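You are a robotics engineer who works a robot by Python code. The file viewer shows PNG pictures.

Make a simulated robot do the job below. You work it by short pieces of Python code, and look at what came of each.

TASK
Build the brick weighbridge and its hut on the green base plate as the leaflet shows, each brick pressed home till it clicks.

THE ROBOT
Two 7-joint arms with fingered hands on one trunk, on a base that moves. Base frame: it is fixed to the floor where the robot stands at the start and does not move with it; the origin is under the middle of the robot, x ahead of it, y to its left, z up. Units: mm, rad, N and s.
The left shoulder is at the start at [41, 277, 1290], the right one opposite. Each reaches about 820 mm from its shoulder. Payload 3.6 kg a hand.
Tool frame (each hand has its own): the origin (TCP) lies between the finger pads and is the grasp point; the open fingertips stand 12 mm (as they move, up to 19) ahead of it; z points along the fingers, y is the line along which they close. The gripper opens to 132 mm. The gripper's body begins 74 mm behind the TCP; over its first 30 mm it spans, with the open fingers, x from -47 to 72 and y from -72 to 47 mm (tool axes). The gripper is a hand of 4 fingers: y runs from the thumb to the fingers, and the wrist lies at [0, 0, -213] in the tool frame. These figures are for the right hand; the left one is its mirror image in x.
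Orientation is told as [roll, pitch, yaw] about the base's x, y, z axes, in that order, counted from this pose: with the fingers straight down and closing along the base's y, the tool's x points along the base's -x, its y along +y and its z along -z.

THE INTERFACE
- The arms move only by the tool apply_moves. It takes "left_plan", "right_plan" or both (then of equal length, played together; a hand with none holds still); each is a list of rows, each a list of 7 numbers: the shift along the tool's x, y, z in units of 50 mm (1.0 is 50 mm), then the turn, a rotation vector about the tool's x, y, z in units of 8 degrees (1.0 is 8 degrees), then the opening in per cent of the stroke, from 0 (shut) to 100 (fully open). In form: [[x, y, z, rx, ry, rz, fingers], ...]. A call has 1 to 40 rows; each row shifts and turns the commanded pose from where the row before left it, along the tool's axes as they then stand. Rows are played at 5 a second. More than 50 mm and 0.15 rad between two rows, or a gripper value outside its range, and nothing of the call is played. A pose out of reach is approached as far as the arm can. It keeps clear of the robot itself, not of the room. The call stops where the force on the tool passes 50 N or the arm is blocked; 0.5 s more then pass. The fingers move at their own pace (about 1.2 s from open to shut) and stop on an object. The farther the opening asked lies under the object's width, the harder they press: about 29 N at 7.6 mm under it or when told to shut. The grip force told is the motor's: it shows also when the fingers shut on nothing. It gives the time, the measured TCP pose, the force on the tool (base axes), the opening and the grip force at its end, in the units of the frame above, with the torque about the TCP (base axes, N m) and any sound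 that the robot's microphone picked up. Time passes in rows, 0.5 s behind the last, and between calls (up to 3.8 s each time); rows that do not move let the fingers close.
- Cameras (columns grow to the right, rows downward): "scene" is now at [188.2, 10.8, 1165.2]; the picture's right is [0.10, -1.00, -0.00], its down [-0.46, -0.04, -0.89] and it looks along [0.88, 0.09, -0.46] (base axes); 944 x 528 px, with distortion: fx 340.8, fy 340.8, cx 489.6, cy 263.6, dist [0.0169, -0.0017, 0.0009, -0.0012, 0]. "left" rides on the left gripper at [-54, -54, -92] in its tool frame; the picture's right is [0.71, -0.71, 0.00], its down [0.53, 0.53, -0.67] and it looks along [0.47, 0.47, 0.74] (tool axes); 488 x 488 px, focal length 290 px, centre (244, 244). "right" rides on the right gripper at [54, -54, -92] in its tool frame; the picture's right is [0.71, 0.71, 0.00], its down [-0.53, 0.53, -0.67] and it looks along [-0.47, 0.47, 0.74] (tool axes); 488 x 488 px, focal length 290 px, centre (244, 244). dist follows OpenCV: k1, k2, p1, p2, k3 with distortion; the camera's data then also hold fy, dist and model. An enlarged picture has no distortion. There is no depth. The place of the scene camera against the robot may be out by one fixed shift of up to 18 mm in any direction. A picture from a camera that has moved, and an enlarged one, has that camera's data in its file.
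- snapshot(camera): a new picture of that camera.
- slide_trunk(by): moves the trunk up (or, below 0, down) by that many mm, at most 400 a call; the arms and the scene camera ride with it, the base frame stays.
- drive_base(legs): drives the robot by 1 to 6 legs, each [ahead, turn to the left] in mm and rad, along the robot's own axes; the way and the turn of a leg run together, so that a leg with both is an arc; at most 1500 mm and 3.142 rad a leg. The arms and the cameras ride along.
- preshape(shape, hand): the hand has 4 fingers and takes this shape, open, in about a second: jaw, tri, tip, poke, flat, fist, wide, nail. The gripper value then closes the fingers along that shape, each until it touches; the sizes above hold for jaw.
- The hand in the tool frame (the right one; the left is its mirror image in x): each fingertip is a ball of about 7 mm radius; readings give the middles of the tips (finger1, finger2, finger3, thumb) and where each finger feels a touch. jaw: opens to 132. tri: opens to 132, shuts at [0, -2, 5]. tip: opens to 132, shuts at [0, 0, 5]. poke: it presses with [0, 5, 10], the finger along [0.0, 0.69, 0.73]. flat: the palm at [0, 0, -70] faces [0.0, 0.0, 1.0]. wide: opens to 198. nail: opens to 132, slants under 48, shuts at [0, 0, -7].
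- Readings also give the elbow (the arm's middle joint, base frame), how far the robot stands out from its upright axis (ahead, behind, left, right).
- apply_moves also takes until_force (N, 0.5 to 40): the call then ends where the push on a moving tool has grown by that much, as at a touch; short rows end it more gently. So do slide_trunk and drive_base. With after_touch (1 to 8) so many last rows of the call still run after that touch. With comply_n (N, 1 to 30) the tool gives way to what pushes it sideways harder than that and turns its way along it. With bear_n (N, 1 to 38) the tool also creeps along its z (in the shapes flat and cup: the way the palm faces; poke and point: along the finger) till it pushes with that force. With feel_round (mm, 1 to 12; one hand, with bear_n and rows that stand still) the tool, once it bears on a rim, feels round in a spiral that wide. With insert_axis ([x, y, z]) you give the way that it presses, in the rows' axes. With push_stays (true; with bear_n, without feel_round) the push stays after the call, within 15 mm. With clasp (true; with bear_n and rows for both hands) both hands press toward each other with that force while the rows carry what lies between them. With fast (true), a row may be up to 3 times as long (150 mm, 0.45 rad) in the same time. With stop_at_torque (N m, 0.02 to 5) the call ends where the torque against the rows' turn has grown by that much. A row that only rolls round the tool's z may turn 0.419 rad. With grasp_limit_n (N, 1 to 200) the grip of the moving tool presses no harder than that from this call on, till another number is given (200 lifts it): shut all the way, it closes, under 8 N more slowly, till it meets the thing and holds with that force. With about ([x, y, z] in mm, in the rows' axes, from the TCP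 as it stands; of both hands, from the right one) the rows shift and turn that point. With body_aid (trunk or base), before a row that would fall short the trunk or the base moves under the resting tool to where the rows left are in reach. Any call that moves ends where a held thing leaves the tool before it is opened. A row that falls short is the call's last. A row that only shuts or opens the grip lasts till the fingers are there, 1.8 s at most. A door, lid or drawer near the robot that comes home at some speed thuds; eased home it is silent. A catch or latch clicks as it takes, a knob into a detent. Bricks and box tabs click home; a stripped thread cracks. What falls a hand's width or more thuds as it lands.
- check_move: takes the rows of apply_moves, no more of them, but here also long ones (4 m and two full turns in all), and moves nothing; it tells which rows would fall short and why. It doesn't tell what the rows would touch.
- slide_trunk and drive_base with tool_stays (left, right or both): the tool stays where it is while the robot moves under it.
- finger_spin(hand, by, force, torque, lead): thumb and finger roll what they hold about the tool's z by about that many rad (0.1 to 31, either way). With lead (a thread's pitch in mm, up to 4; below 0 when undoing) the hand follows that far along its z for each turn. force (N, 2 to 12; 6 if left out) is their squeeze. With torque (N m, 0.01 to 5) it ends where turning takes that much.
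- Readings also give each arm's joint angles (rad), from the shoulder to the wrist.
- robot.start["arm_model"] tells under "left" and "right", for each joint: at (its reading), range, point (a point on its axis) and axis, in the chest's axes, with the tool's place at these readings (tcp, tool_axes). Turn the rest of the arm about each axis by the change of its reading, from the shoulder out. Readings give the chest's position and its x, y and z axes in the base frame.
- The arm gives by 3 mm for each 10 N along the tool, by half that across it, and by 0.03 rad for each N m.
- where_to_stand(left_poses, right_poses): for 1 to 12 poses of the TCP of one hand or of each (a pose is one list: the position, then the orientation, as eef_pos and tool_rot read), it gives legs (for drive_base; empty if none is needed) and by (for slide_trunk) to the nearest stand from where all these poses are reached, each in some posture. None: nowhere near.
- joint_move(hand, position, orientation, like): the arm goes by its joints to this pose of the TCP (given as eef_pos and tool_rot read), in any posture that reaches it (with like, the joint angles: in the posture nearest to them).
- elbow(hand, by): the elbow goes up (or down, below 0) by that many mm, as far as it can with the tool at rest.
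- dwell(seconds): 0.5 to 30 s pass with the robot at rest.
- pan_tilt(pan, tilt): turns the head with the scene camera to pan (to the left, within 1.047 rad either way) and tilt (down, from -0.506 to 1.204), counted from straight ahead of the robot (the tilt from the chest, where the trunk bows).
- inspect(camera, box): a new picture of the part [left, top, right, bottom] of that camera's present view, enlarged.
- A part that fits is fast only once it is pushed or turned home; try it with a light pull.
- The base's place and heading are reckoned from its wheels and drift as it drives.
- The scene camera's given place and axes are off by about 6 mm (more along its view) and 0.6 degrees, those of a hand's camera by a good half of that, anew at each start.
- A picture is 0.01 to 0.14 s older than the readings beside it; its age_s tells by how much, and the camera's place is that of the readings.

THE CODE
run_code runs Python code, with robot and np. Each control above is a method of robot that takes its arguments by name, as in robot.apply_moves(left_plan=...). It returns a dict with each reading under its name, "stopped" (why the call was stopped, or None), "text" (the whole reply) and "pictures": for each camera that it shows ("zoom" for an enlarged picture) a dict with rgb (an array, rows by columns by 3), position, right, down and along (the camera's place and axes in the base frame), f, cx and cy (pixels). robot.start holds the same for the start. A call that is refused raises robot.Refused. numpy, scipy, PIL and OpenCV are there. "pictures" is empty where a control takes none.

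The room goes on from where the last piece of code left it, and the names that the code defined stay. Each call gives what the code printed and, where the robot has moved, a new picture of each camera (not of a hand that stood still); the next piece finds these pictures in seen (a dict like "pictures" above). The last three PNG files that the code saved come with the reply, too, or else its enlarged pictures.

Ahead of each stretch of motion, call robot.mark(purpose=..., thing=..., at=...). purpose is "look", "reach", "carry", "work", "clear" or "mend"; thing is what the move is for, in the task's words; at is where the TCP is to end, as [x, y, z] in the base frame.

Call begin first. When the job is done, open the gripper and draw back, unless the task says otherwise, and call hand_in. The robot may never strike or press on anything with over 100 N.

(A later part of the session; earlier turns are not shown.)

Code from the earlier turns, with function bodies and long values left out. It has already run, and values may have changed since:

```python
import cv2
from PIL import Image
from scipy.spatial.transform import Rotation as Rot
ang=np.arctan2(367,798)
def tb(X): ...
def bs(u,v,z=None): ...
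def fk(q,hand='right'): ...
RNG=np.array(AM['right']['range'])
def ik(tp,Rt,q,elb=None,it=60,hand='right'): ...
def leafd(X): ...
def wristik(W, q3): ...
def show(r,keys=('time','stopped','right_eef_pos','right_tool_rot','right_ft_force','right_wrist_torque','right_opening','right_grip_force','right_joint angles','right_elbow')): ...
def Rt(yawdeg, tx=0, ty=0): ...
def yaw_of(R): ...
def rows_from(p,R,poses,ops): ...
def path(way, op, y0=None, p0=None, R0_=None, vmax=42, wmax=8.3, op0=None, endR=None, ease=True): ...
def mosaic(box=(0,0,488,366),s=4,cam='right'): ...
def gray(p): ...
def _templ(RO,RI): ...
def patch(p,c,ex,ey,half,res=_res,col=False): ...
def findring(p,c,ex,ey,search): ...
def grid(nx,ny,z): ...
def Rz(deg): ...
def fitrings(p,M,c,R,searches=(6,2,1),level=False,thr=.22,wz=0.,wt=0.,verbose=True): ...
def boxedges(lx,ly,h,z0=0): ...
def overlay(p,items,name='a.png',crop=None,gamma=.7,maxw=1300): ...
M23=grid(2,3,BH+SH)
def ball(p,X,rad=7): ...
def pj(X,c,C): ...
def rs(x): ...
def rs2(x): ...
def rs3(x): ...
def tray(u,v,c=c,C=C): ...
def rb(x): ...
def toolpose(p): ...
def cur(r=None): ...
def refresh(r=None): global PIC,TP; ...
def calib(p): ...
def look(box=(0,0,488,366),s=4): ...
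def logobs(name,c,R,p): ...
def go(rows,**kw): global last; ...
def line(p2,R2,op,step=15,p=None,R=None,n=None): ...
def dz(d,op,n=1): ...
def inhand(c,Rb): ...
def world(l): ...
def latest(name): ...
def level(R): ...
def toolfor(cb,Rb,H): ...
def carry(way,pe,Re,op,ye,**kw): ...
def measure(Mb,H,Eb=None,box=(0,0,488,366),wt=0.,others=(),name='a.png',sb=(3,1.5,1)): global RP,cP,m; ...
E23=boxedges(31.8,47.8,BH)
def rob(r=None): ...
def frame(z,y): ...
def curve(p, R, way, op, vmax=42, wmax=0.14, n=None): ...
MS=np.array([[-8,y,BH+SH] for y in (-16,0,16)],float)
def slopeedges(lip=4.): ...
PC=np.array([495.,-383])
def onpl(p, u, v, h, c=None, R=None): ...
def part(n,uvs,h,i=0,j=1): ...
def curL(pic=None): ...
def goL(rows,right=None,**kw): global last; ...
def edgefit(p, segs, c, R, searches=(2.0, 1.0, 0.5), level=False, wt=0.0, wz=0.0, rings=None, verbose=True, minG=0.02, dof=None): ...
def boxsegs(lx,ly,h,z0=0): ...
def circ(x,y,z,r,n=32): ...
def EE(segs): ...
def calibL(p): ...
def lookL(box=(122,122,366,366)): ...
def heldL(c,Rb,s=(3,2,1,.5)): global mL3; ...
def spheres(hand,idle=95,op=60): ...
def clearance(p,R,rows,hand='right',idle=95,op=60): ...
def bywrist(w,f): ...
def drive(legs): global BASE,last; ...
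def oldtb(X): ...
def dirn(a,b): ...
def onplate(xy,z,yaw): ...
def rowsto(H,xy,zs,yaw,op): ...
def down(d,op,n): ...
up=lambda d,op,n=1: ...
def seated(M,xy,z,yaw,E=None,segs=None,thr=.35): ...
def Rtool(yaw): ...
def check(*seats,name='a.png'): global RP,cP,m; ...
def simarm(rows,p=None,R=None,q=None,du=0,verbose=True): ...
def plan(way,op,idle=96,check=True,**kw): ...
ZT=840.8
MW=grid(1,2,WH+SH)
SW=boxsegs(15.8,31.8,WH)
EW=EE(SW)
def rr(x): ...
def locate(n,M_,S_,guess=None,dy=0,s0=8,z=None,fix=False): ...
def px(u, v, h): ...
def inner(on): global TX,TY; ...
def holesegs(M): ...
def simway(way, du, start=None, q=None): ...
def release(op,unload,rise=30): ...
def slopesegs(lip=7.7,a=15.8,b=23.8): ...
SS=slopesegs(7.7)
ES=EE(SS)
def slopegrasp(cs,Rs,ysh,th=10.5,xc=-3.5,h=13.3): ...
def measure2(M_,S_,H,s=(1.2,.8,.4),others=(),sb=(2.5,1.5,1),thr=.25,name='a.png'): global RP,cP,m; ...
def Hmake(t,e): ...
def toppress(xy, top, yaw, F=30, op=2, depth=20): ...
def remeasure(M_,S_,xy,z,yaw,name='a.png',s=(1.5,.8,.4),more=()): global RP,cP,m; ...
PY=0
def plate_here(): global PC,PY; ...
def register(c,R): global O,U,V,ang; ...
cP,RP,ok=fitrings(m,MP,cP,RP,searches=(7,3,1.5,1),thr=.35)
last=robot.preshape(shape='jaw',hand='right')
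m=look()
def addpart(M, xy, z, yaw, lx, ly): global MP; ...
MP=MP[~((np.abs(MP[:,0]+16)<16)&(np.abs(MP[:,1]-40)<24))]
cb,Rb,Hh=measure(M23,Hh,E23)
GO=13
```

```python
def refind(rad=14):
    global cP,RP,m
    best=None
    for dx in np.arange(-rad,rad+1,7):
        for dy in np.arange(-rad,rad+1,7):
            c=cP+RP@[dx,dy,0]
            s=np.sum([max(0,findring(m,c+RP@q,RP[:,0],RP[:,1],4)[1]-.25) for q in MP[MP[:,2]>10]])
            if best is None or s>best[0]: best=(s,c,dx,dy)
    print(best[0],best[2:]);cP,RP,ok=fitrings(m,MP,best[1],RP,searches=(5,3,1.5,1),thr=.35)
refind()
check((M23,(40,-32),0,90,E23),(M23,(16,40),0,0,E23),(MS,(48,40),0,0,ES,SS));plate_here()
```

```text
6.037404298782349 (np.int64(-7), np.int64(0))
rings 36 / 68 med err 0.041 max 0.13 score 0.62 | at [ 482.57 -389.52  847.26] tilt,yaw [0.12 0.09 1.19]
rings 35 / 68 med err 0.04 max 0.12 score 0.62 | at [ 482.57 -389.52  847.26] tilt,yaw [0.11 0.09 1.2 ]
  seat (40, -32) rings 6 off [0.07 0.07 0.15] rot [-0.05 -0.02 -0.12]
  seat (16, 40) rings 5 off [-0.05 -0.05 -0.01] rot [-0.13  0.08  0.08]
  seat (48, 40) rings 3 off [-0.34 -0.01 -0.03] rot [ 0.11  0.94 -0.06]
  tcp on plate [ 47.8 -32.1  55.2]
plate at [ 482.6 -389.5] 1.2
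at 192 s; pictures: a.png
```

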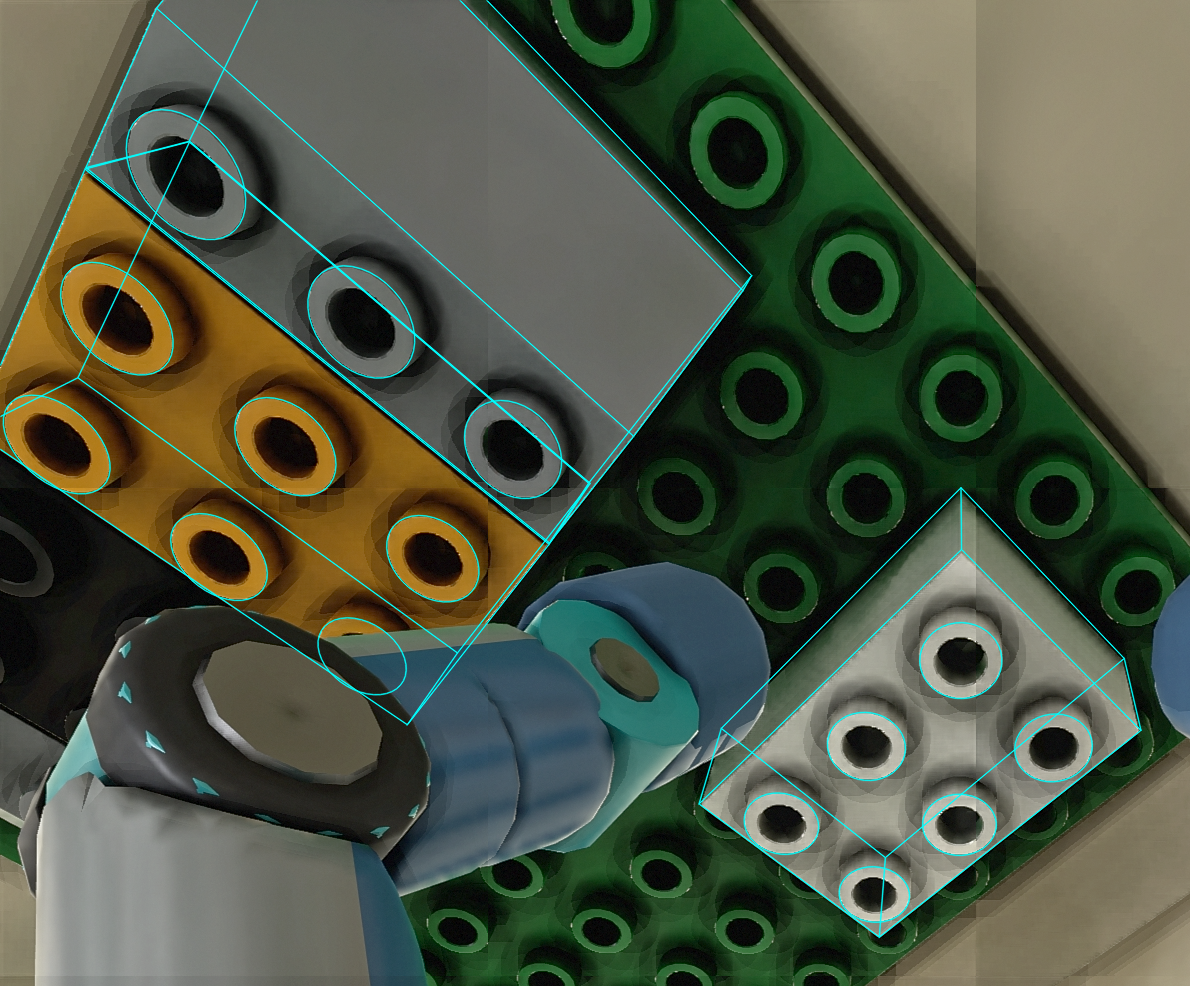

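```python
def simpose(u,v,z,yaw,du,tx=0,ty=0,q=None):
    o_,Rb_=rob();c=np.array(last['chest position'])+Rb_[:,0]*du;Rc=np.array(last['chest axes']).T
    q=np.array(last['right_joint angles'] if q is None else q,float)
    # follow a straight line from the present wrist pose
    p0,R0_=cur();p0=p0+Rb_[:,0]*du;y0=(yaw_of(R0_)+90)%360-90;p1=bs(u,v,z)
    for f in np.linspace(0,1,16)[1:]:
        q,e=ik(Rc.T@(p0+(p1-p0)*f-c),Rc.T@Rt(y0+(yaw-y0)*f,tx*f,ty*f),q,it=15)
    Pw=np.array([tb(x) for x in fk(q)[2]@Rc.T+c]);seg=np.vstack([np.linspace(Pw[1],Pw[3],8),np.linspace(Pw[3],Pw[5],8)[:-1]])
    return f'err {e:5.1f} leaf {leafd(seg).min()-50:4.0f} elbwall {Pw[3,1]+484-55:4.0f} q {np.round(q,2)}'
T_={'win2 90':(373,-409,875,88),'win2 180':(373,-409,875,178),'hut180':(538,-420,935,181),'hut low':(538,-420,900,181),'hut270':(538,-420,900,271),'win1':(266,-175,875,-4),'roof':(278,-367,850,110),'green':(366,-321,860,184),'tower':(435,-422,870,181),'black22':(180,-427,860,195),'round':(197,-219,860,90)}
for du in (-110,-150,-185,-220):
    print('du',du)
    for k,w in T_.items(): print('  ',k.ljust(9),simpose(*w,du))
```

```text
du -110
   win2 90   err   0.0 leaf  136 elbwall   44 q [ 0.44  1.5  -1.34  1.57 -1.64  0.65  0.07]
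   win2 180  err   0.0 leaf  136 elbwall   44 q [ 0.46  1.5  -1.37  1.57 -1.63  0.64 -1.5 ]
   hut180    err   0.0 leaf  159 elbwall   65 q [ 0.79  1.25 -1.28  1.18 -1.52  1.03 -1.7 ]
   hut low   err   0.0 leaf  141 elbwall   75 q [ 0.75  1.17 -1.29  1.07 -1.51  0.98 -1.74]
   hut270    err  62.3 leaf  140 elbwall   75 q [ 0.72  1.16 -1.23  1.07 -1.55  1.   -3.  ]
   win1      err   0.0 leaf   24 elbwall   68 q [-0.16  1.31 -0.96  2.31 -2.65  1.08  2.57]
   roof      err   0.0 leaf  108 elbwall   44 q [ 0.2   1.57 -1.35  1.79 -2.01  0.46  0.02]
   green     err   0.0 leaf   60 elbwall   46 q [ 0.44  1.46 -1.39  1.83 -2.04  0.68 -1.12]
   tower     err   0.0 leaf  143 elbwall   52 q [ 0.56  1.36 -1.33  1.35 -1.55  0.77 -1.67]
   black22   err   0.0 leaf  194 elbwall   45 q [ 0.09  1.68 -1.49  1.65 -1.41  0.17 -2.14]
   round     err   0.0 leaf   84 elbwall   56 q [-0.21  1.49 -1.15  2.24 -2.83  0.77  1.07]
du -150
   win2 90   err   0.0 leaf  131 elbwall   54 q [ 0.51  1.42 -1.32  1.46 -1.59  0.73  0.01]
   win2 180  err   0.0 leaf  132 elbwall   54 q [ 0.52  1.42 -1.34  1.46 -1.58  0.72 -1.56]
   hut180    err   0.0 leaf  143 elbwall   92 q [ 0.86  1.11 -1.27  0.94 -1.49  1.09 -1.8 ]
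   hut low   err   0.0 leaf  118 elbwall  107 q [ 0.83  1.02 -1.27  0.8  -1.48  1.05 -1.87]
   hut270    err  88.0 leaf  115 elbwall  108 q [ 0.79  1.01 -1.18  0.8  -1.55  1.08 -3.  ]
   win1      err   0.0 leaf   26 elbwall   73 q [-0.03  1.29 -0.98  2.25 -2.53  1.1   2.53]
   roof      err   0.0 leaf  108 elbwall   51 q [ 0.3   1.52 -1.35  1.71 -1.89  0.53 -0.07]
   green     err   0.0 leaf   58 elbwall   57 q [ 0.52  1.39 -1.38  1.72 -1.93  0.73 -1.22]
   tower     err   0.0 leaf  134 elbwall   69 q [ 0.62  1.26 -1.31  1.19 -1.51  0.84 -1.74]
   black22   err   0.0 leaf  196 elbwall   51 q [ 0.16  1.65 -1.45  1.62 -1.43  0.28 -2.1 ]
   round     err   0.0 leaf   86 elbwall   60 q [-0.08  1.47 -1.17  2.21 -2.68  0.79  1.  ]
du -185
   win2 90   err   0.0 leaf  127 elbwall   66 q [ 0.57  1.35 -1.31  1.33 -1.55  0.8  -0.05]
   win2 180  err   0.0 leaf  127 elbwall   66 q [ 0.58  1.35 -1.32  1.33 -1.54  0.79 -1.62]
   hut180    err   0.0 leaf  117 elbwall  130 q [ 0.93  0.95 -1.26  0.63 -1.47  1.15 -1.95]
   hut low   err   0.0 leaf   74 elbwall  170 q [ 0.93  0.76 -1.24  0.29 -1.43  1.12 -2.14]
   hut270    err 136.4 leaf   75 elbwall  165 q [ 0.91  0.78 -1.14  0.33 -1.53  1.13 -3.  ]
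   win1      err   0.0 leaf   27 elbwall   79 q [ 0.08  1.26 -0.99  2.19 -2.44  1.12  2.49]
   roof      err   0.0 leaf  108 elbwall   59 q [ 0.37  1.47 -1.35  1.64 -1.81  0.6  -0.15]
   green     err   0.0 leaf   56 elbwall   68 q [ 0.58  1.33 -1.37  1.62 -1.85  0.78 -1.3 ]
   tower     err   0.0 leaf  120 elbwall   88 q [ 0.68  1.16 -1.29  1.02 -1.48  0.91 -1.82]
   black22   err   0.0 leaf  198 elbwall   57 q [ 0.22  1.62 -1.42  1.57 -1.43  0.37 -2.09]
   round     err   0.0 leaf   89 elbwall   65 q [ 0.03  1.45 -1.18  2.17 -2.56  0.82  0.93]
du -220
   win2 90   err   0.0 leaf  122 elbwall   82 q [ 0.64  1.26 -1.3   1.19 -1.51  0.86 -0.12]
   win2 180  err   0.0 leaf  122 elbwall   82 q [ 0.64  1.26 -1.31  1.19 -1.51  0.86 -1.69]
   hut180    err  17.3 leaf   73 elbwall  209 q [ 1.04  0.66 -1.26  0.03 -1.4   1.21 -2.26]
   hut low   err  32.8 leaf   70 elbwall  177 q [ 0.95  0.77 -1.3   0.33 -1.4   1.13 -2.09]
   hut270    err 132.6 leaf   53 elbwall  210 q [ 0.98  0.64 -1.19  0.08 -1.46  1.15 -3.  ]
   win1      err   0.0 leaf   29 elbwall   86 q [ 0.18  1.23 -1.01  2.11 -2.35  1.13  2.45]
   roof      err   0.0 leaf  108 elbwall   68 q [ 0.44  1.41 -1.34  1.55 -1.73  0.66 -0.22]
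   green     err   0.0 leaf   54 elbwall   82 q [ 0.63  1.26 -1.36  1.5  -1.78  0.82 -1.38]
   tower     err   0.0 leaf  102 elbwall  115 q [ 0.75  1.03 -1.27  0.79 -1.45  0.98 -1.93]
   black22   err   0.0 leaf  199 elbwall   63 q [ 0.28  1.57 -1.38  1.51 -1.42  0.46 -2.09]
   round     err   0.0 leaf   91 elbwall   70 q [ 0.14  1.42 -1.19  2.11 -2.44  0.84  0.86]
at 192 s; pictures: none, as the robot has not moved
```

```python
robot.mark(purpose='reach',thing='blue window (first)',at=[float(x) for x in bs(372.9,-408.8,ZT+37)])
r=go(up(28,44,2))
drive([[-150,0]])
m=look((0,0,488,366));cP,RP=bs(*PC,847.3),Rz(PY)
refind(7);register(cP,RP)
cb,Rb=locate('win2',MW,SW)
overlay(m,[(cb,Rb,MW,EW,(255,0,0)),(cP,RP,MP,None,(255,0,255))])
```

```text
t 192.8 stop None | tcp [ 530.9 -421.2  931.4] read [ 531.  -421.8  928.9] yaw 182.1 tilt [-0.3  0.6] | F [-1.0, 0.3, 0.9] T [0.01, 0.01, -0.01] | open 59.2 grip 0.1
   q [0.578, 1.557, -1.316, 1.651, -1.607, 0.792, -1.531] elbow [ 316. -407. 1344.] chest z 1349.9
    right_fingertips: [[34.6, -0.4, 4.8], [-0.3, 36.0, 5.3], [-34.7, 0.2, 4.8], [0.1, -36.0, 5.2]]
t 194.7 stop None robot at [172. 218.] -9.7 tcp [ 386. -394.  931.] open 59.2 0.1 elbow [ 173. -376. 1347.]
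0.43032848834991455 (np.int64(0), np.int64(0))
rings 27 / 68 med err 0.046 max 0.25 score 0.65 | at [ 484.64 -388.72  847.96] tilt,yaw [0.16 0.08 1.37]
map moved by [2.1 0.8] 0.17 robot at [171. 218.] -9.9
edges 113 / 234 med 0.159 | at [ 372.7  -409.62  840.12] tilt,yaw [-0.    0.   87.72]
    win2 rings 2
at 195 s; pictures: scene, right, left, a.png
```

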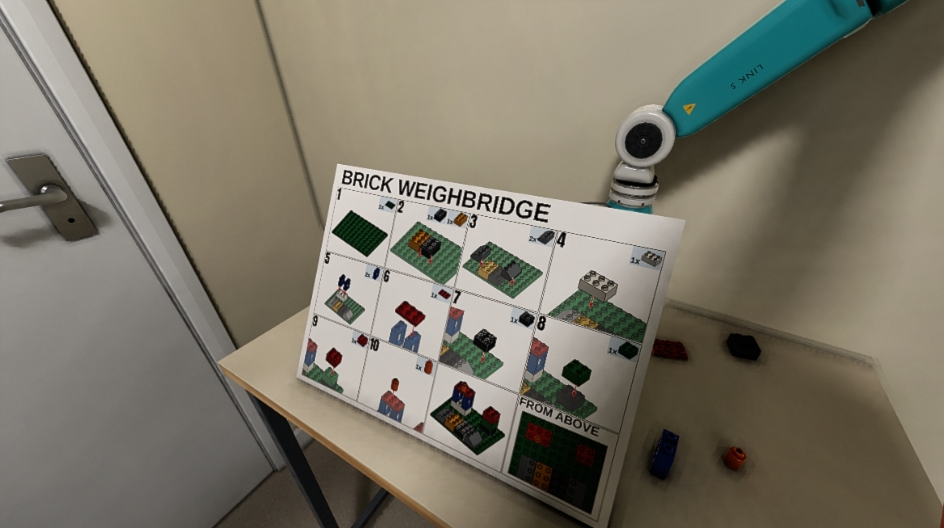

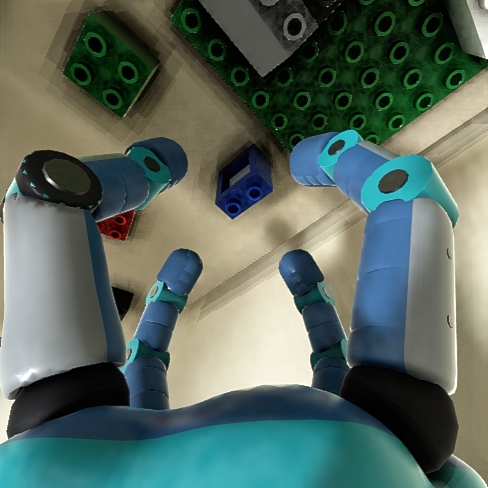

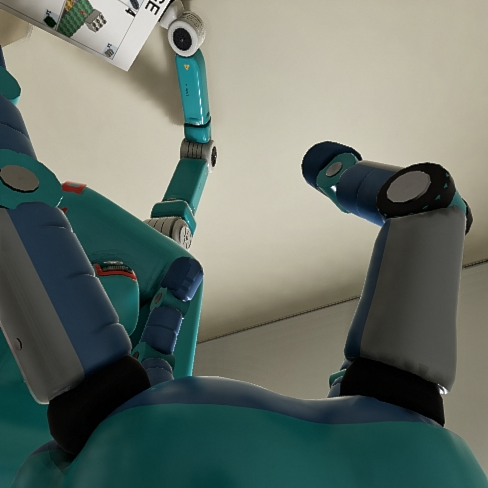

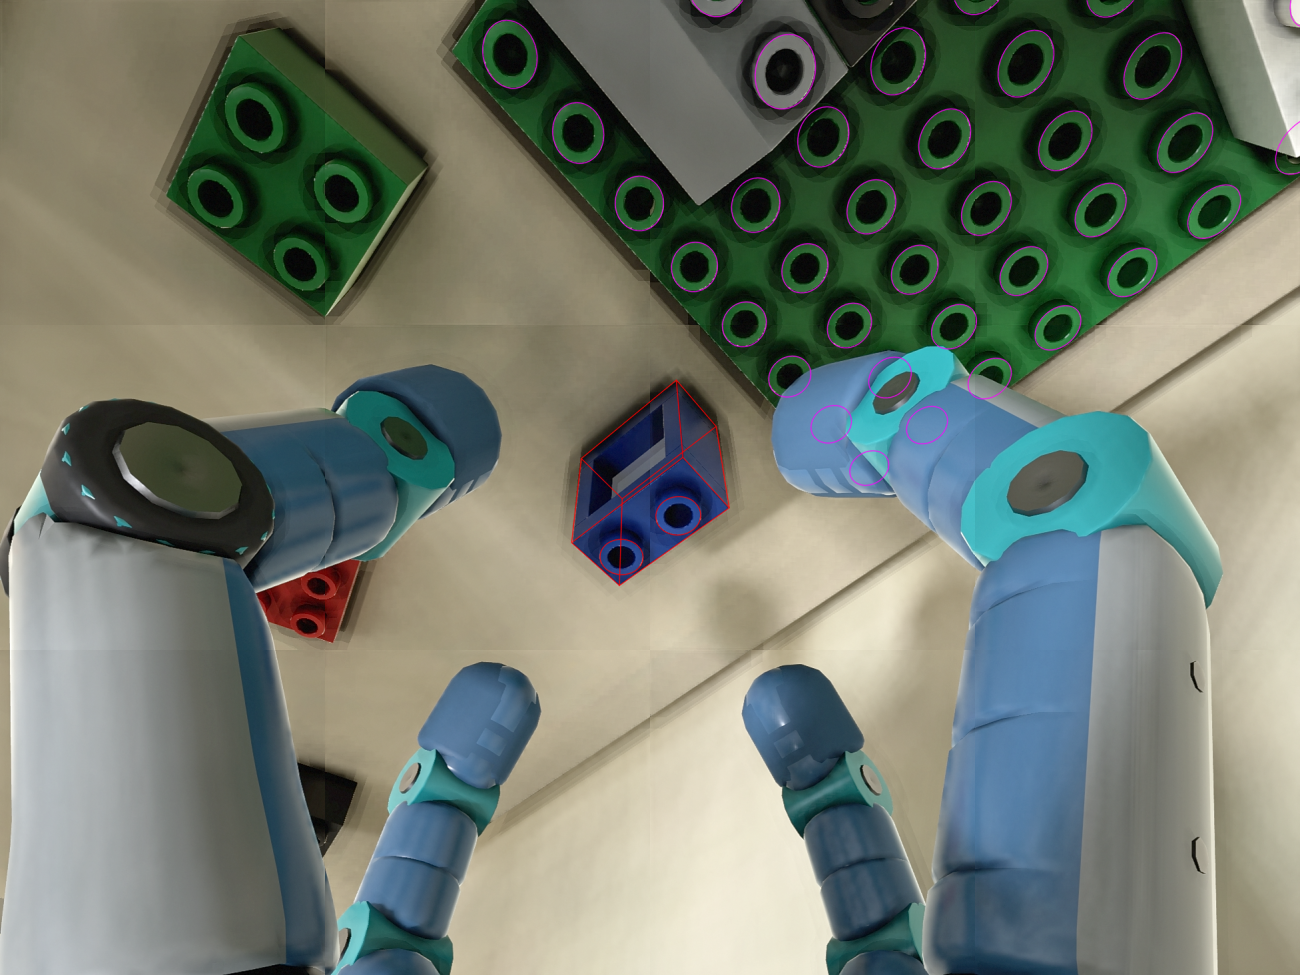

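```python
z=calib(robot.inspect(camera='right',box=[205,135,285,225])['pictures']['zoom']);print(z['rgb'].shape)
im=(255*(z['rgb']/255.)**.6).astype(np.uint8);Image.fromarray(im).resize((im.shape[1]*2,im.shape[0]*2),Image.LANCZOS).save('b.png')
ims=[]
for box in ([310,260,390,340],[370,280,450,360],[425,370,515,460],[630,415,710,495]):
    z2=robot.inspect(camera='scene',box=box)['pictures']['zoom']['rgb'];ims.append(cv2.resize((255*(z2/255.)**.6).astype(np.uint8),(640,640),interpolation=cv2.INTER_CUBIC))
Image.fromarray(np.vstack([np.hstack(ims[:2]),np.hstack(ims[2:])])).save('c.png')
```

```text
(488, 488, 3)
at 195 s; pictures: b.png, c.png
```

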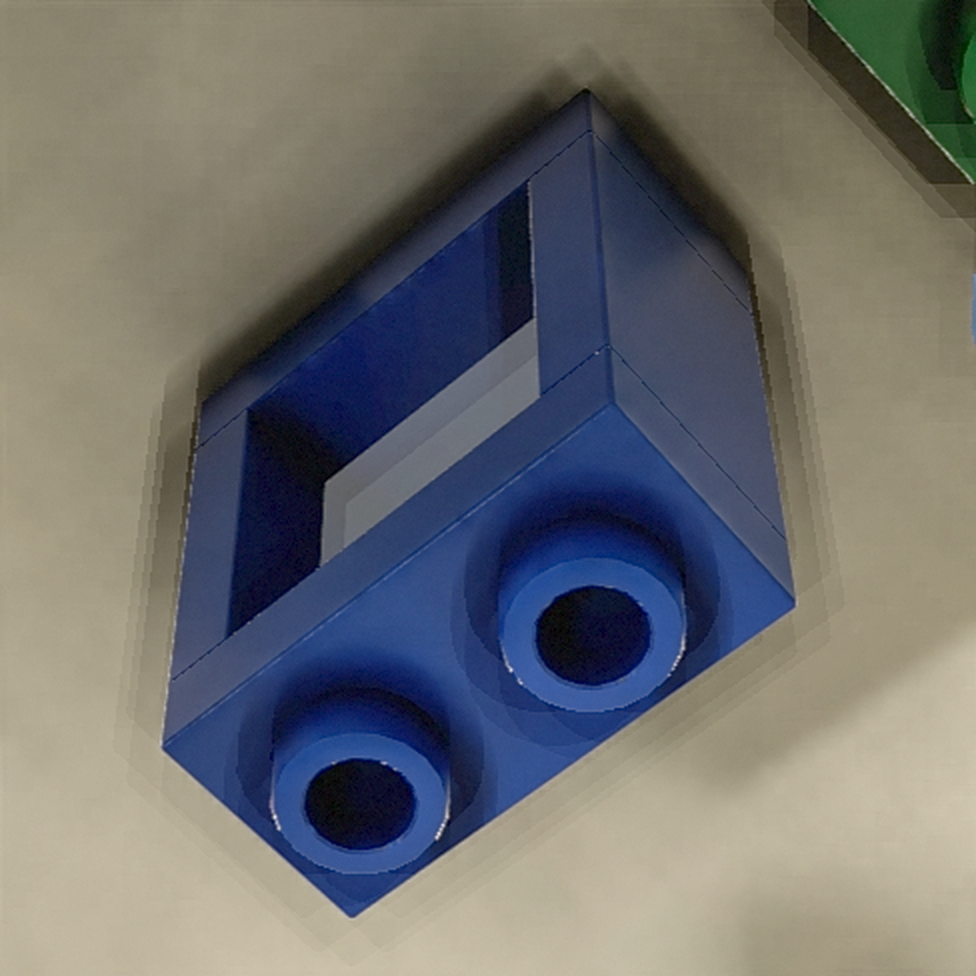

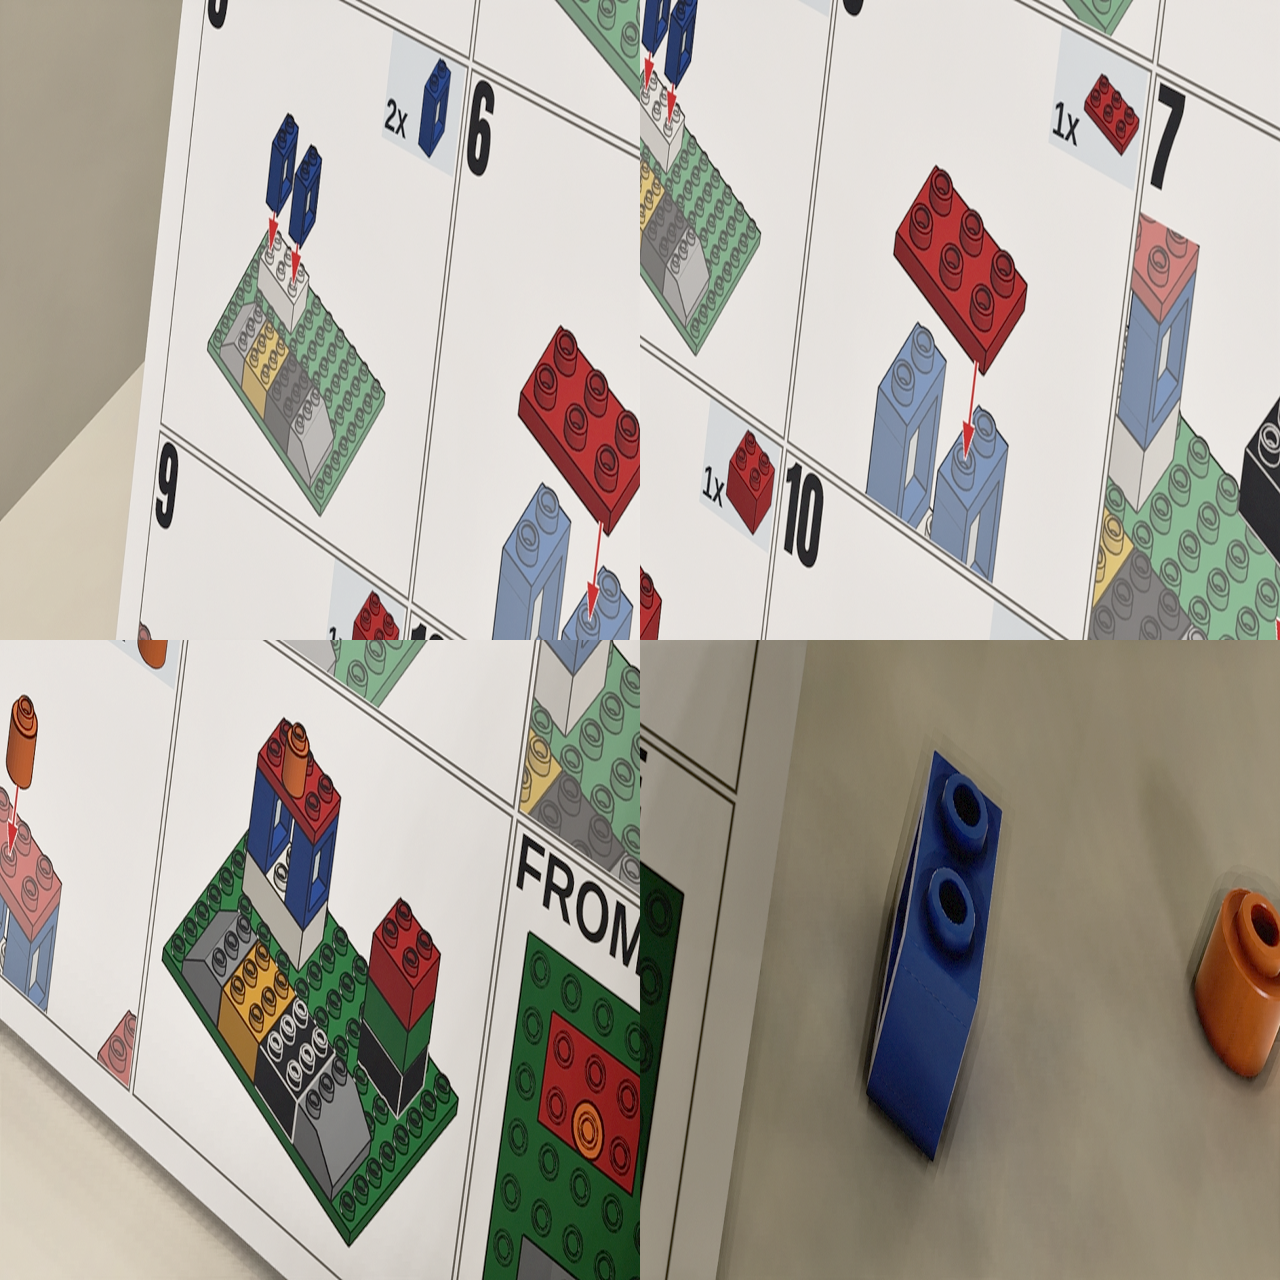

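```python
Rw=level(Rb);yw=np.degrees(np.arctan2(Rw[1,0],Rw[0,0])-ang)
Rg=Rt(yw,0,5);cw=cb.copy();cw[2]=ZT+.3
pg=cw+[0,0,33.5]-5*Rg[:,2];g=tb(pg)
rows=plan([[380,-399,918,135],[g[0],g[1]+1,g[2]+20,yw]],36,idle=32,endR=Rg)
r=go(rows)
m=look();cP,RP,ok=fitrings(m,MP,cP,RP,searches=(4,1.5,1),thr=.35)
zt=(cP+RP@[-80,-20,-6.4])[2];print(zt)
cb,Rb,ok=fitrings(m,MW,np.r_[cb[:2],zt],Rw,searches=(4,2,1),level=True,wz=3)
cb2,Rb2=edgefit(m,SW,cb,Rb,searches=(1.2,.6,.4),rings=MW,level=True)
overlay(m,[(cb,Rb,MW,EW,(255,0,0)),(cP,RP,MP,None,(255,0,255))]);H=inhand(cb,Rb)
```

```text
13 rows; clear of leaflet 123 (row 10 ) of wall 6 (row 12 )
sim: err 0.0 arm-leaflet 120 elbow-wall 50 min|q6| 0.74 margin 0.87 end q [ 0.52  1.49 -1.3   1.59 -1.77  0.77  0.21] elbow [ 175. -377. 1322.]
every row is in reach
t 197.7 stop None | tcp [ 371.9 -408.6  900. ] read [ 370.  -408.   899.8] yaw 87.4 tilt [-0.1  4.8] | F [-0.3, 0.5, -1.0] T [-0.01, -0.01, 0.01] | open 46.7 grip 0.1
   q [0.483, 1.492, -1.262, 1.604, -1.78, 0.785, 0.215] elbow [ 170. -377. 1320.] chest z 1350.6
    right_fingertips: [[30.9, -0.1, 4.6], [-0.4, 30.1, 4.9], [-30.2, -0.4, 5.2], [0.1, -29.7, 5.3]]
rings 18 / 68 med err 0.039 max 0.39 score 0.68 | at [ 482.84 -389.28  847.52] tilt,yaw [-0.21 -0.    0.98]
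841.1946000516225
rings 2 / 2 med err 0.035 max 0.04 score 0.57 | at [ 373.46 -408.37  841.2 ] tilt,yaw [ 0.    0.   87.11]
edges 163 / 234 med 0.04 | at [ 372.44 -407.42  839.23] tilt,yaw [ 0.02 -0.02 87.57]
in hand [-5.19 -1.68 58.53] rot [-0.1  -4.75 -0.25]
at 198 s; pictures: scene, right, a.png
```

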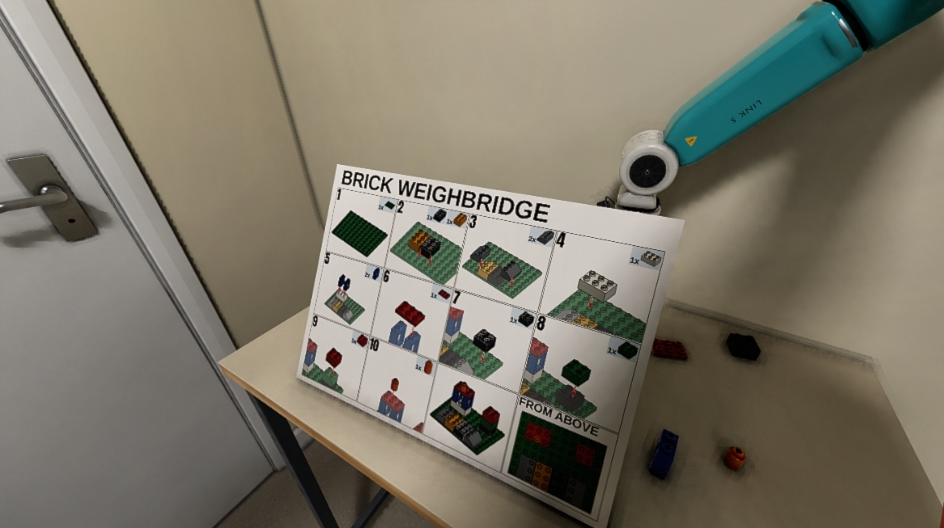

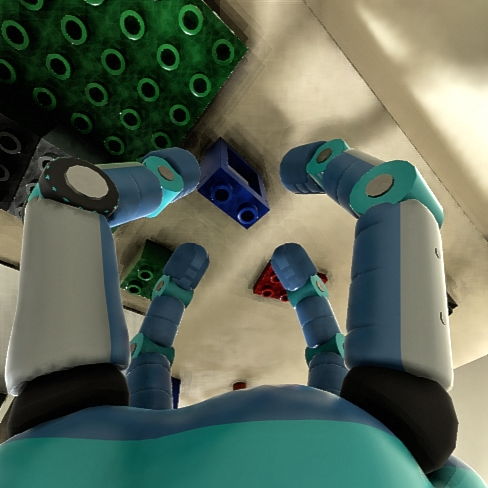

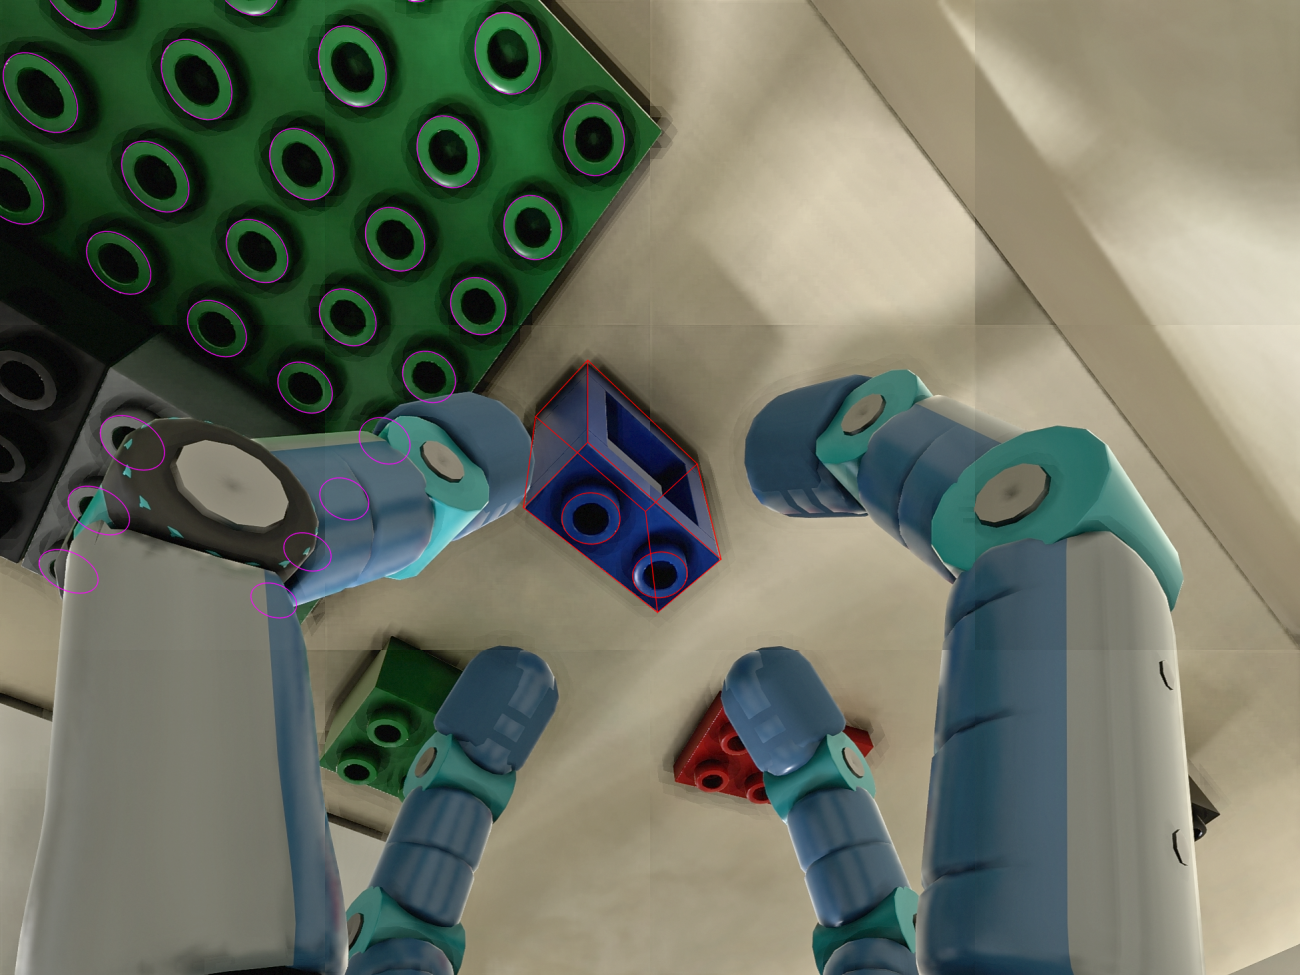

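```python
for d in (0.2,.4,.5,.6,.8):
    for z0,h in ((0,38.4),(.15,38.1)):
        S_=boxsegs(16-d,32-d,h,z0);c2,R2=edgefit(m,S_,cb,Rb,searches=(.8,.5,.4),rings=MW,verbose=False)
        print(d,z0,np.round(tb(c2),2),np.round(Rot.from_matrix(Rz(0).T@R2).as_euler('xyz',degrees=True),2))
```

```text
0.2 0 [ 372.23 -407.26  839.64] [ 0.81 -0.51 87.56]
0.2 0.15 [ 372.28 -407.31  839.76] [ 0.73 -0.45 87.57]
0.4 0 [ 372.45 -407.56  840.37] [ 0.9  -0.54 87.65]
0.4 0.15 [ 372.48 -407.59  840.44] [ 0.86 -0.48 87.64]
0.5 0 [ 372.62 -407.73  840.78] [ 0.92 -0.56 87.61]
0.5 0.15 [ 372.61 -407.74  840.83] [ 0.91 -0.51 87.6 ]
0.6 0 [ 372.8  -407.91  841.17] [ 0.9  -0.55 87.54]
0.6 0.15 [ 372.79 -407.91  841.25] [ 0.92 -0.54 87.51]
0.8 0 [ 373.01 -408.18  841.83] [ 1.01 -0.61 87.56]
0.8 0.15 [ 373.1  -408.24  842.02] [ 0.93 -0.6  87.43]
at 198 s; pictures: none, as the robot has not moved
```

```python
SW=boxsegs(15.4,31.4,38.4);EW=EE(SW)
Rw=Rz(87.45);cw=cb.copy()
Rg=Rt(87.45,0,5);pg=cw+[0,0,34.3]-5*Rg[:,2]
GO=6
r=go(line(pg,Rg,32,n=3)+[[0,0,0,0,0,0,32]]+[[0,0,0,0,0,0,GO]]*2,grasp_limit_n=10)
m=look();cP,RP,ok=fitrings(m,MP,cP,RP,searches=(4,1.5,1),thr=.35)
zt=(cP+RP@[-100,-20,-6.4])[2]
cb,Rb,ok=fitrings(m,MW,np.r_[cw[:2],zt],Rw,searches=(4,2,1),level=True,wz=3);H0=inhand(cb,Rb)
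cb2,Rb2=edgefit(m,SW,cb,Rb,searches=(1.2,.6,.4),rings=MW,minG=.01);H1=inhand(cb2,Rb2)
overlay(m,[(cb,Rb,MW,EW,(255,0,0))],crop='auto');im=Image.open('a.png');im.resize((im.width*2,im.height*2),Image.LANCZOS).save('a.png')
```

```text
t 199.7 stop None | tcp [ 372.6 -406.8  879.6] read [ 372.2 -407.8  879.3] yaw 87.6 tilt [-0.   4.9] | F [0.6, 0.2, -0.2] T [0.01, 0.0, -0.01] | open 17.5 grip 9.4
   q [0.501, 1.44, -1.311, 1.546, -1.791, 0.752, 0.215] elbow [ 180. -373. 1307.] chest z 1351.4
    right_mean force: [-0.06, -0.15, 0.73]
    right_fingertips: [[13.3, 0.8, 5.3], [-0.1, 21.6, 6.0], [-11.2, 0.1, 4.9], [0.0, -17.9, 5.8]]
    right_touch: [[8.7, 0.4, 3.6], [-0.3, 18.2, 5.8], [-6.6, -0.2, 4.7], [-1.0, -14.8, 5.5]]
rings 19 / 68 med err 0.051 max 0.2 score 0.66 | at [ 481.6  -388.29  847.34] tilt,yaw [0.14 0.06 1.26]
rings 2 / 2 med err 0.042 max 0.05 score 0.6 | at [ 370.18 -407.44  841.  ] tilt,yaw [ 0.01 -0.   87.54]
in hand [-2.57  2.36 38.56] rot [ 0.   -4.88 -0.03]
edges 129 / 234 med 0.096 | at [ 369.72 -407.66  840.93] tilt,yaw [ 0.53  0.4  87.57]
in hand [-2.34  2.81 38.65] rot [ 0.52 -4.49 -0.  ]
at 200 s; pictures: scene, right, a.png
```

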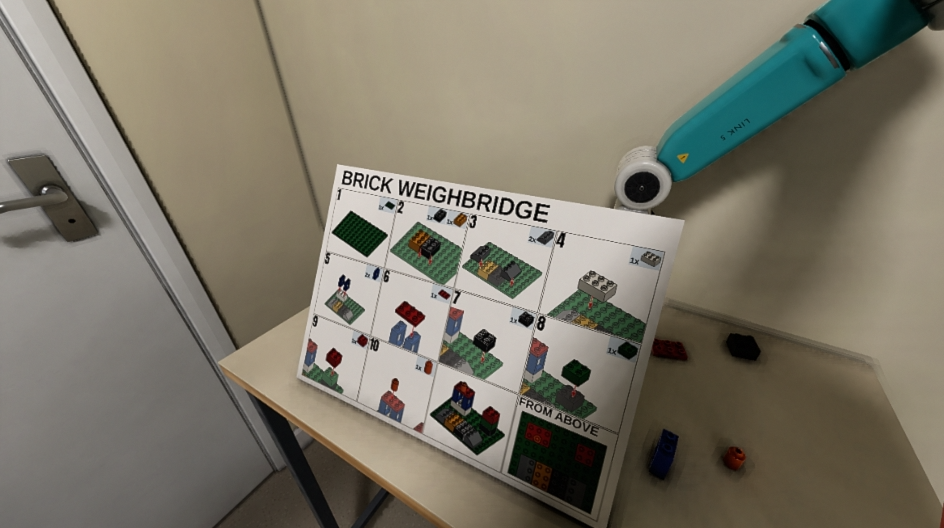

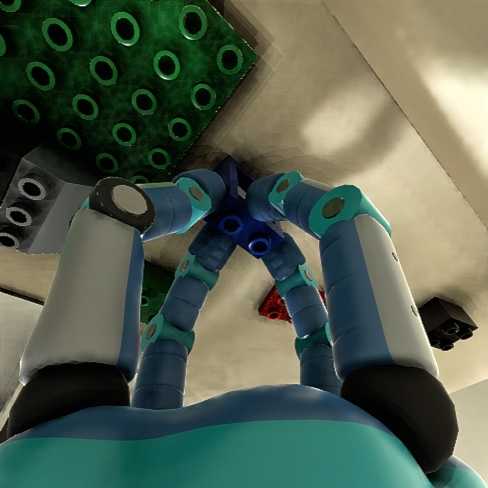

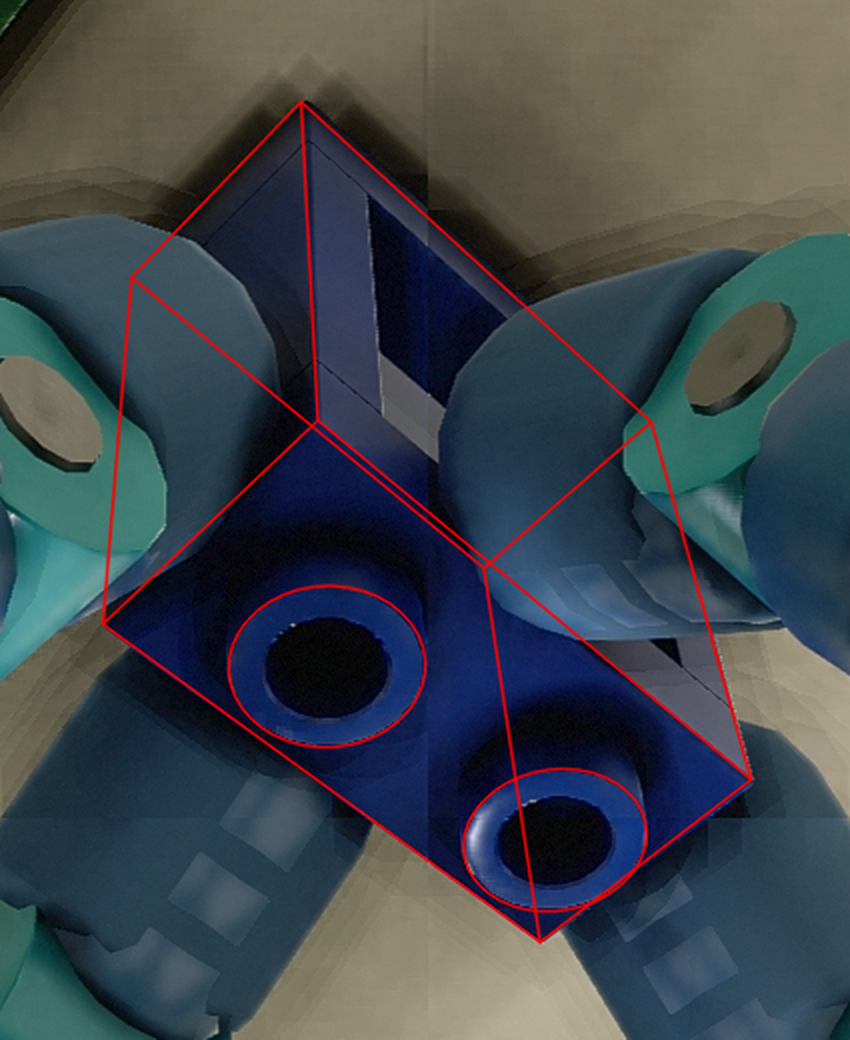

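```python
Hh=H0
pe,Re=toolfor(*onplate((24,-32),19.2+11,180),Hh)
if abs((yaw_of(Re)+90)%360-90-180)>90: WY=0
else: WY=180
pe,Re=toolfor(*onplate((24,-32),19.2+11,WY),Hh);e=tb(pe);t=tb(cur()[0]);ye=(yaw_of(Re)+90)%360-90;print(WY,e,ye)
rows=plan([[t[0],t[1]+1,t[2]+16,87.6],[t[0]+15,t[1]+5,t[2]+38,98],[450,-408,928,145],[e[0]-6,e[1]+1,e[2]+8,ye-3],[e[0],e[1],e[2],ye]],GO,idle=25,endR=Re)
robot.mark(purpose='carry',thing='blue window (first)',at=[float(x) for x in toolfor(*onplate((24,-32),19.2,WY),Hh)[0]])
r=go(rows)
def measureW(H,bias=None,name='a.png'):
    global m,cP,RP
    m=look();p,R=cur();cP,RP,ok=fitrings(m,MP,cP,RP,searches=(5,3,1.5,1),thr=.35)
    cb,Rb=edgefit(m,SW,p+R@H[0],R@H[1],searches=(1.2,.6,.4),rings=MW,minG=.01);H=inhand(cb,Rb)
    Ht=(H[0]+bias[0],H[1]@bias[1]);cb,Rb=p+R@Ht[0],R@Ht[1]
    print('on plate',np.round(RP.T@(cb-cP),2),'rot',np.round(Rot.from_matrix(RP.T@Rb).as_euler('xyz',degrees=True),2))
    overlay(m,[(cP,RP,MP[ok],None,(255,0,255)),(cb,Rb,MW,EW,(255,0,0))],name);return H,Ht
BW=(H0[0]-H1[0],H1[1].T@H0[1])
H2,Hh=measureW(H1,BW)
```

```text
180 [ 505.603 -417.58   916.088] 181.2778271477581
13 rows; clear of leaflet 120 (row 1 ) of wall 9 (row 0 )
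sim: err 0.0 arm-leaflet 119 elbow-wall 50 min|q6| 0.78 margin 0.88 end q [ 0.73  1.23 -1.25  1.15 -1.51  0.91 -1.74] elbow [ 251. -356. 1284.]
every row is in reach
t 202.8 stop None | tcp [ 505.4 -416.8  916.5] read [ 505.3 -417.4  916.8] yaw 181.3 tilt [-0.1  4.8] | F [0.2, 0.4, -0.7] T [-0.02, 0.0, -0.01] | open 17.0 grip 9.8
   q [0.714, 1.237, -1.222, 1.168, -1.531, 0.925, -1.731] elbow [ 246. -358. 1282.] chest z 1351.4
    right_fingertips: [[13.3, 0.8, 5.3], [-0.1, 21.6, 6.0], [-10.6, 0.1, 4.0], [0.1, -16.6, 6.2]]
    right_touch: [[8.7, 0.0, 3.5], [0.2, 17.9, 5.9], [-7.2, 0.6, 5.5], [-0.7, -14.2, 6.6]]
rings 37 / 68 med err 0.067 max 0.18 score 0.62 | at [ 481.3  -389.02  847.06] tilt,yaw [-0.02  0.02  1.21]
edges 124 / 234 med 0.093 | at [ 506.65 -419.44  878.28] tilt,yaw [   0.59    0.57 -178.57]
in hand [-1.99  2.57 38.22] rot [ 0.47 -4.21  0.1 ]
on plate [ 24.45 -30.5   31.29] rot [   0.05    0.2  -179.8 ]
at 203 s; pictures: scene, right, a.png
```

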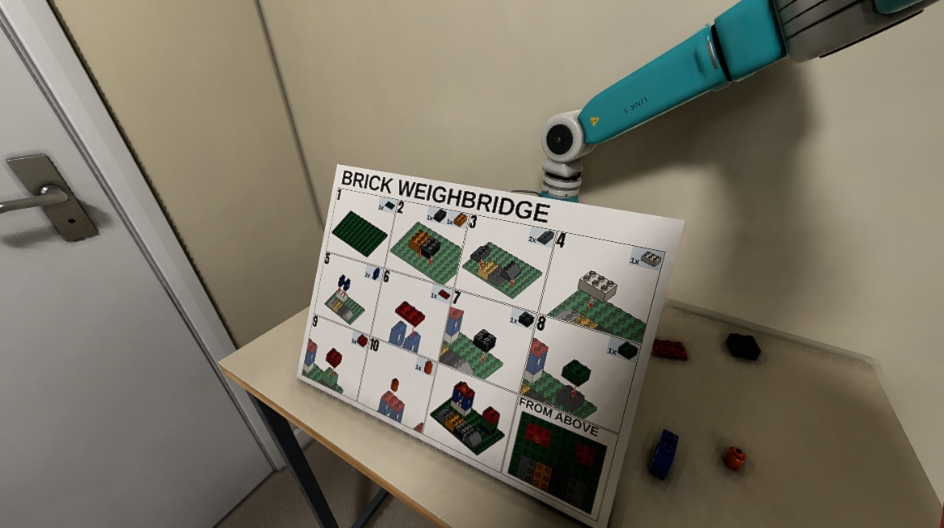

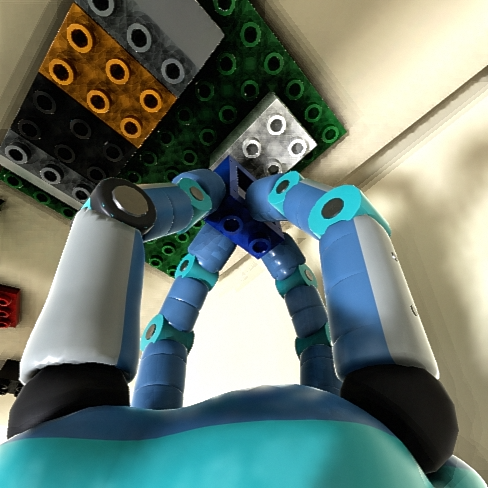

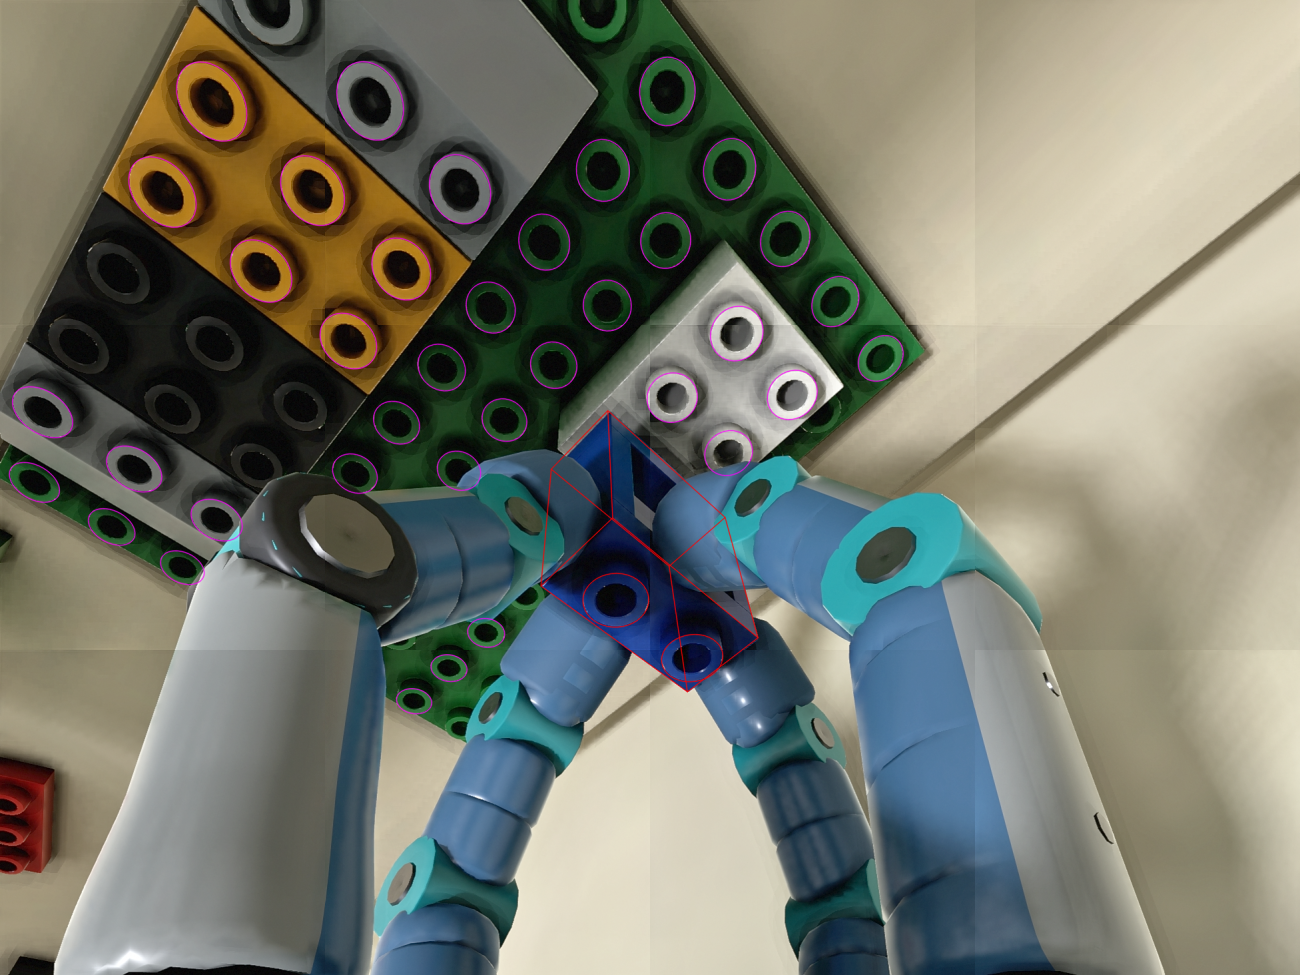

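```python
Hh=Hmake((-2.4,2.25,38.35),(0,-4.75,0.02))
r=go(rowsto(Hh,(24,-32),19.2+np.array([9,7,6,5,4,3,2,1,0,-1]),180,GO),until_force=3)
H2,Ht=measureW(H2,BW)
```

```text
t 204.8 stop stopped in row 8 (right hand): the force on the tool changed by as much as was asked; the commanded pose now lies on the row's line, as far along as the tool got | tcp [ 504.8 -419.8  908.8] read [ 505.  -419.3  907.8] yaw 181.2 tilt [-0.2  4.9] | F [0.8, -1.1, 3.0] T [0.01, 0.01, 0.02] | open 17.2 grip 9.9
   q [0.705, 1.218, -1.222, 1.134, -1.529, 0.915, -1.749] elbow [ 253. -356. 1277.] chest z 1351.4
    right_fingertips: [[13.6, 0.2, 3.8], [-0.1, 21.6, 6.0], [-11.2, -1.1, 5.2], [0.1, -16.6, 6.2]]
    right_touch: [[8.9, 0.5, 4.9], [0.0, 18.0, 5.3], [-6.9, 0.5, 4.9], [0.3, -13.6, 6.2]]
    stopped in row 8 (right hand): the force on the tool changed by as much as was asked; the commanded pose now lies on the row's line, as far along as the tool got
rings 34 / 68 med err 0.059 max 0.18 score 0.61 | at [ 481.27 -389.85  847.04] tilt,yaw [-0.02 -0.    1.18]
edges 137 / 234 med 0.086 | at [ 506.46 -422.39  870.76] tilt,yaw [   0.38    1.56 -178.68]
in hand [-1.57  2.49 38.02] rot [ 0.14 -3.31  0.14]
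on plate [ 24.27 -32.6   23.77] rot [  -0.16    1.15 -179.89]
at 205 s; pictures: scene, right, a.png
```

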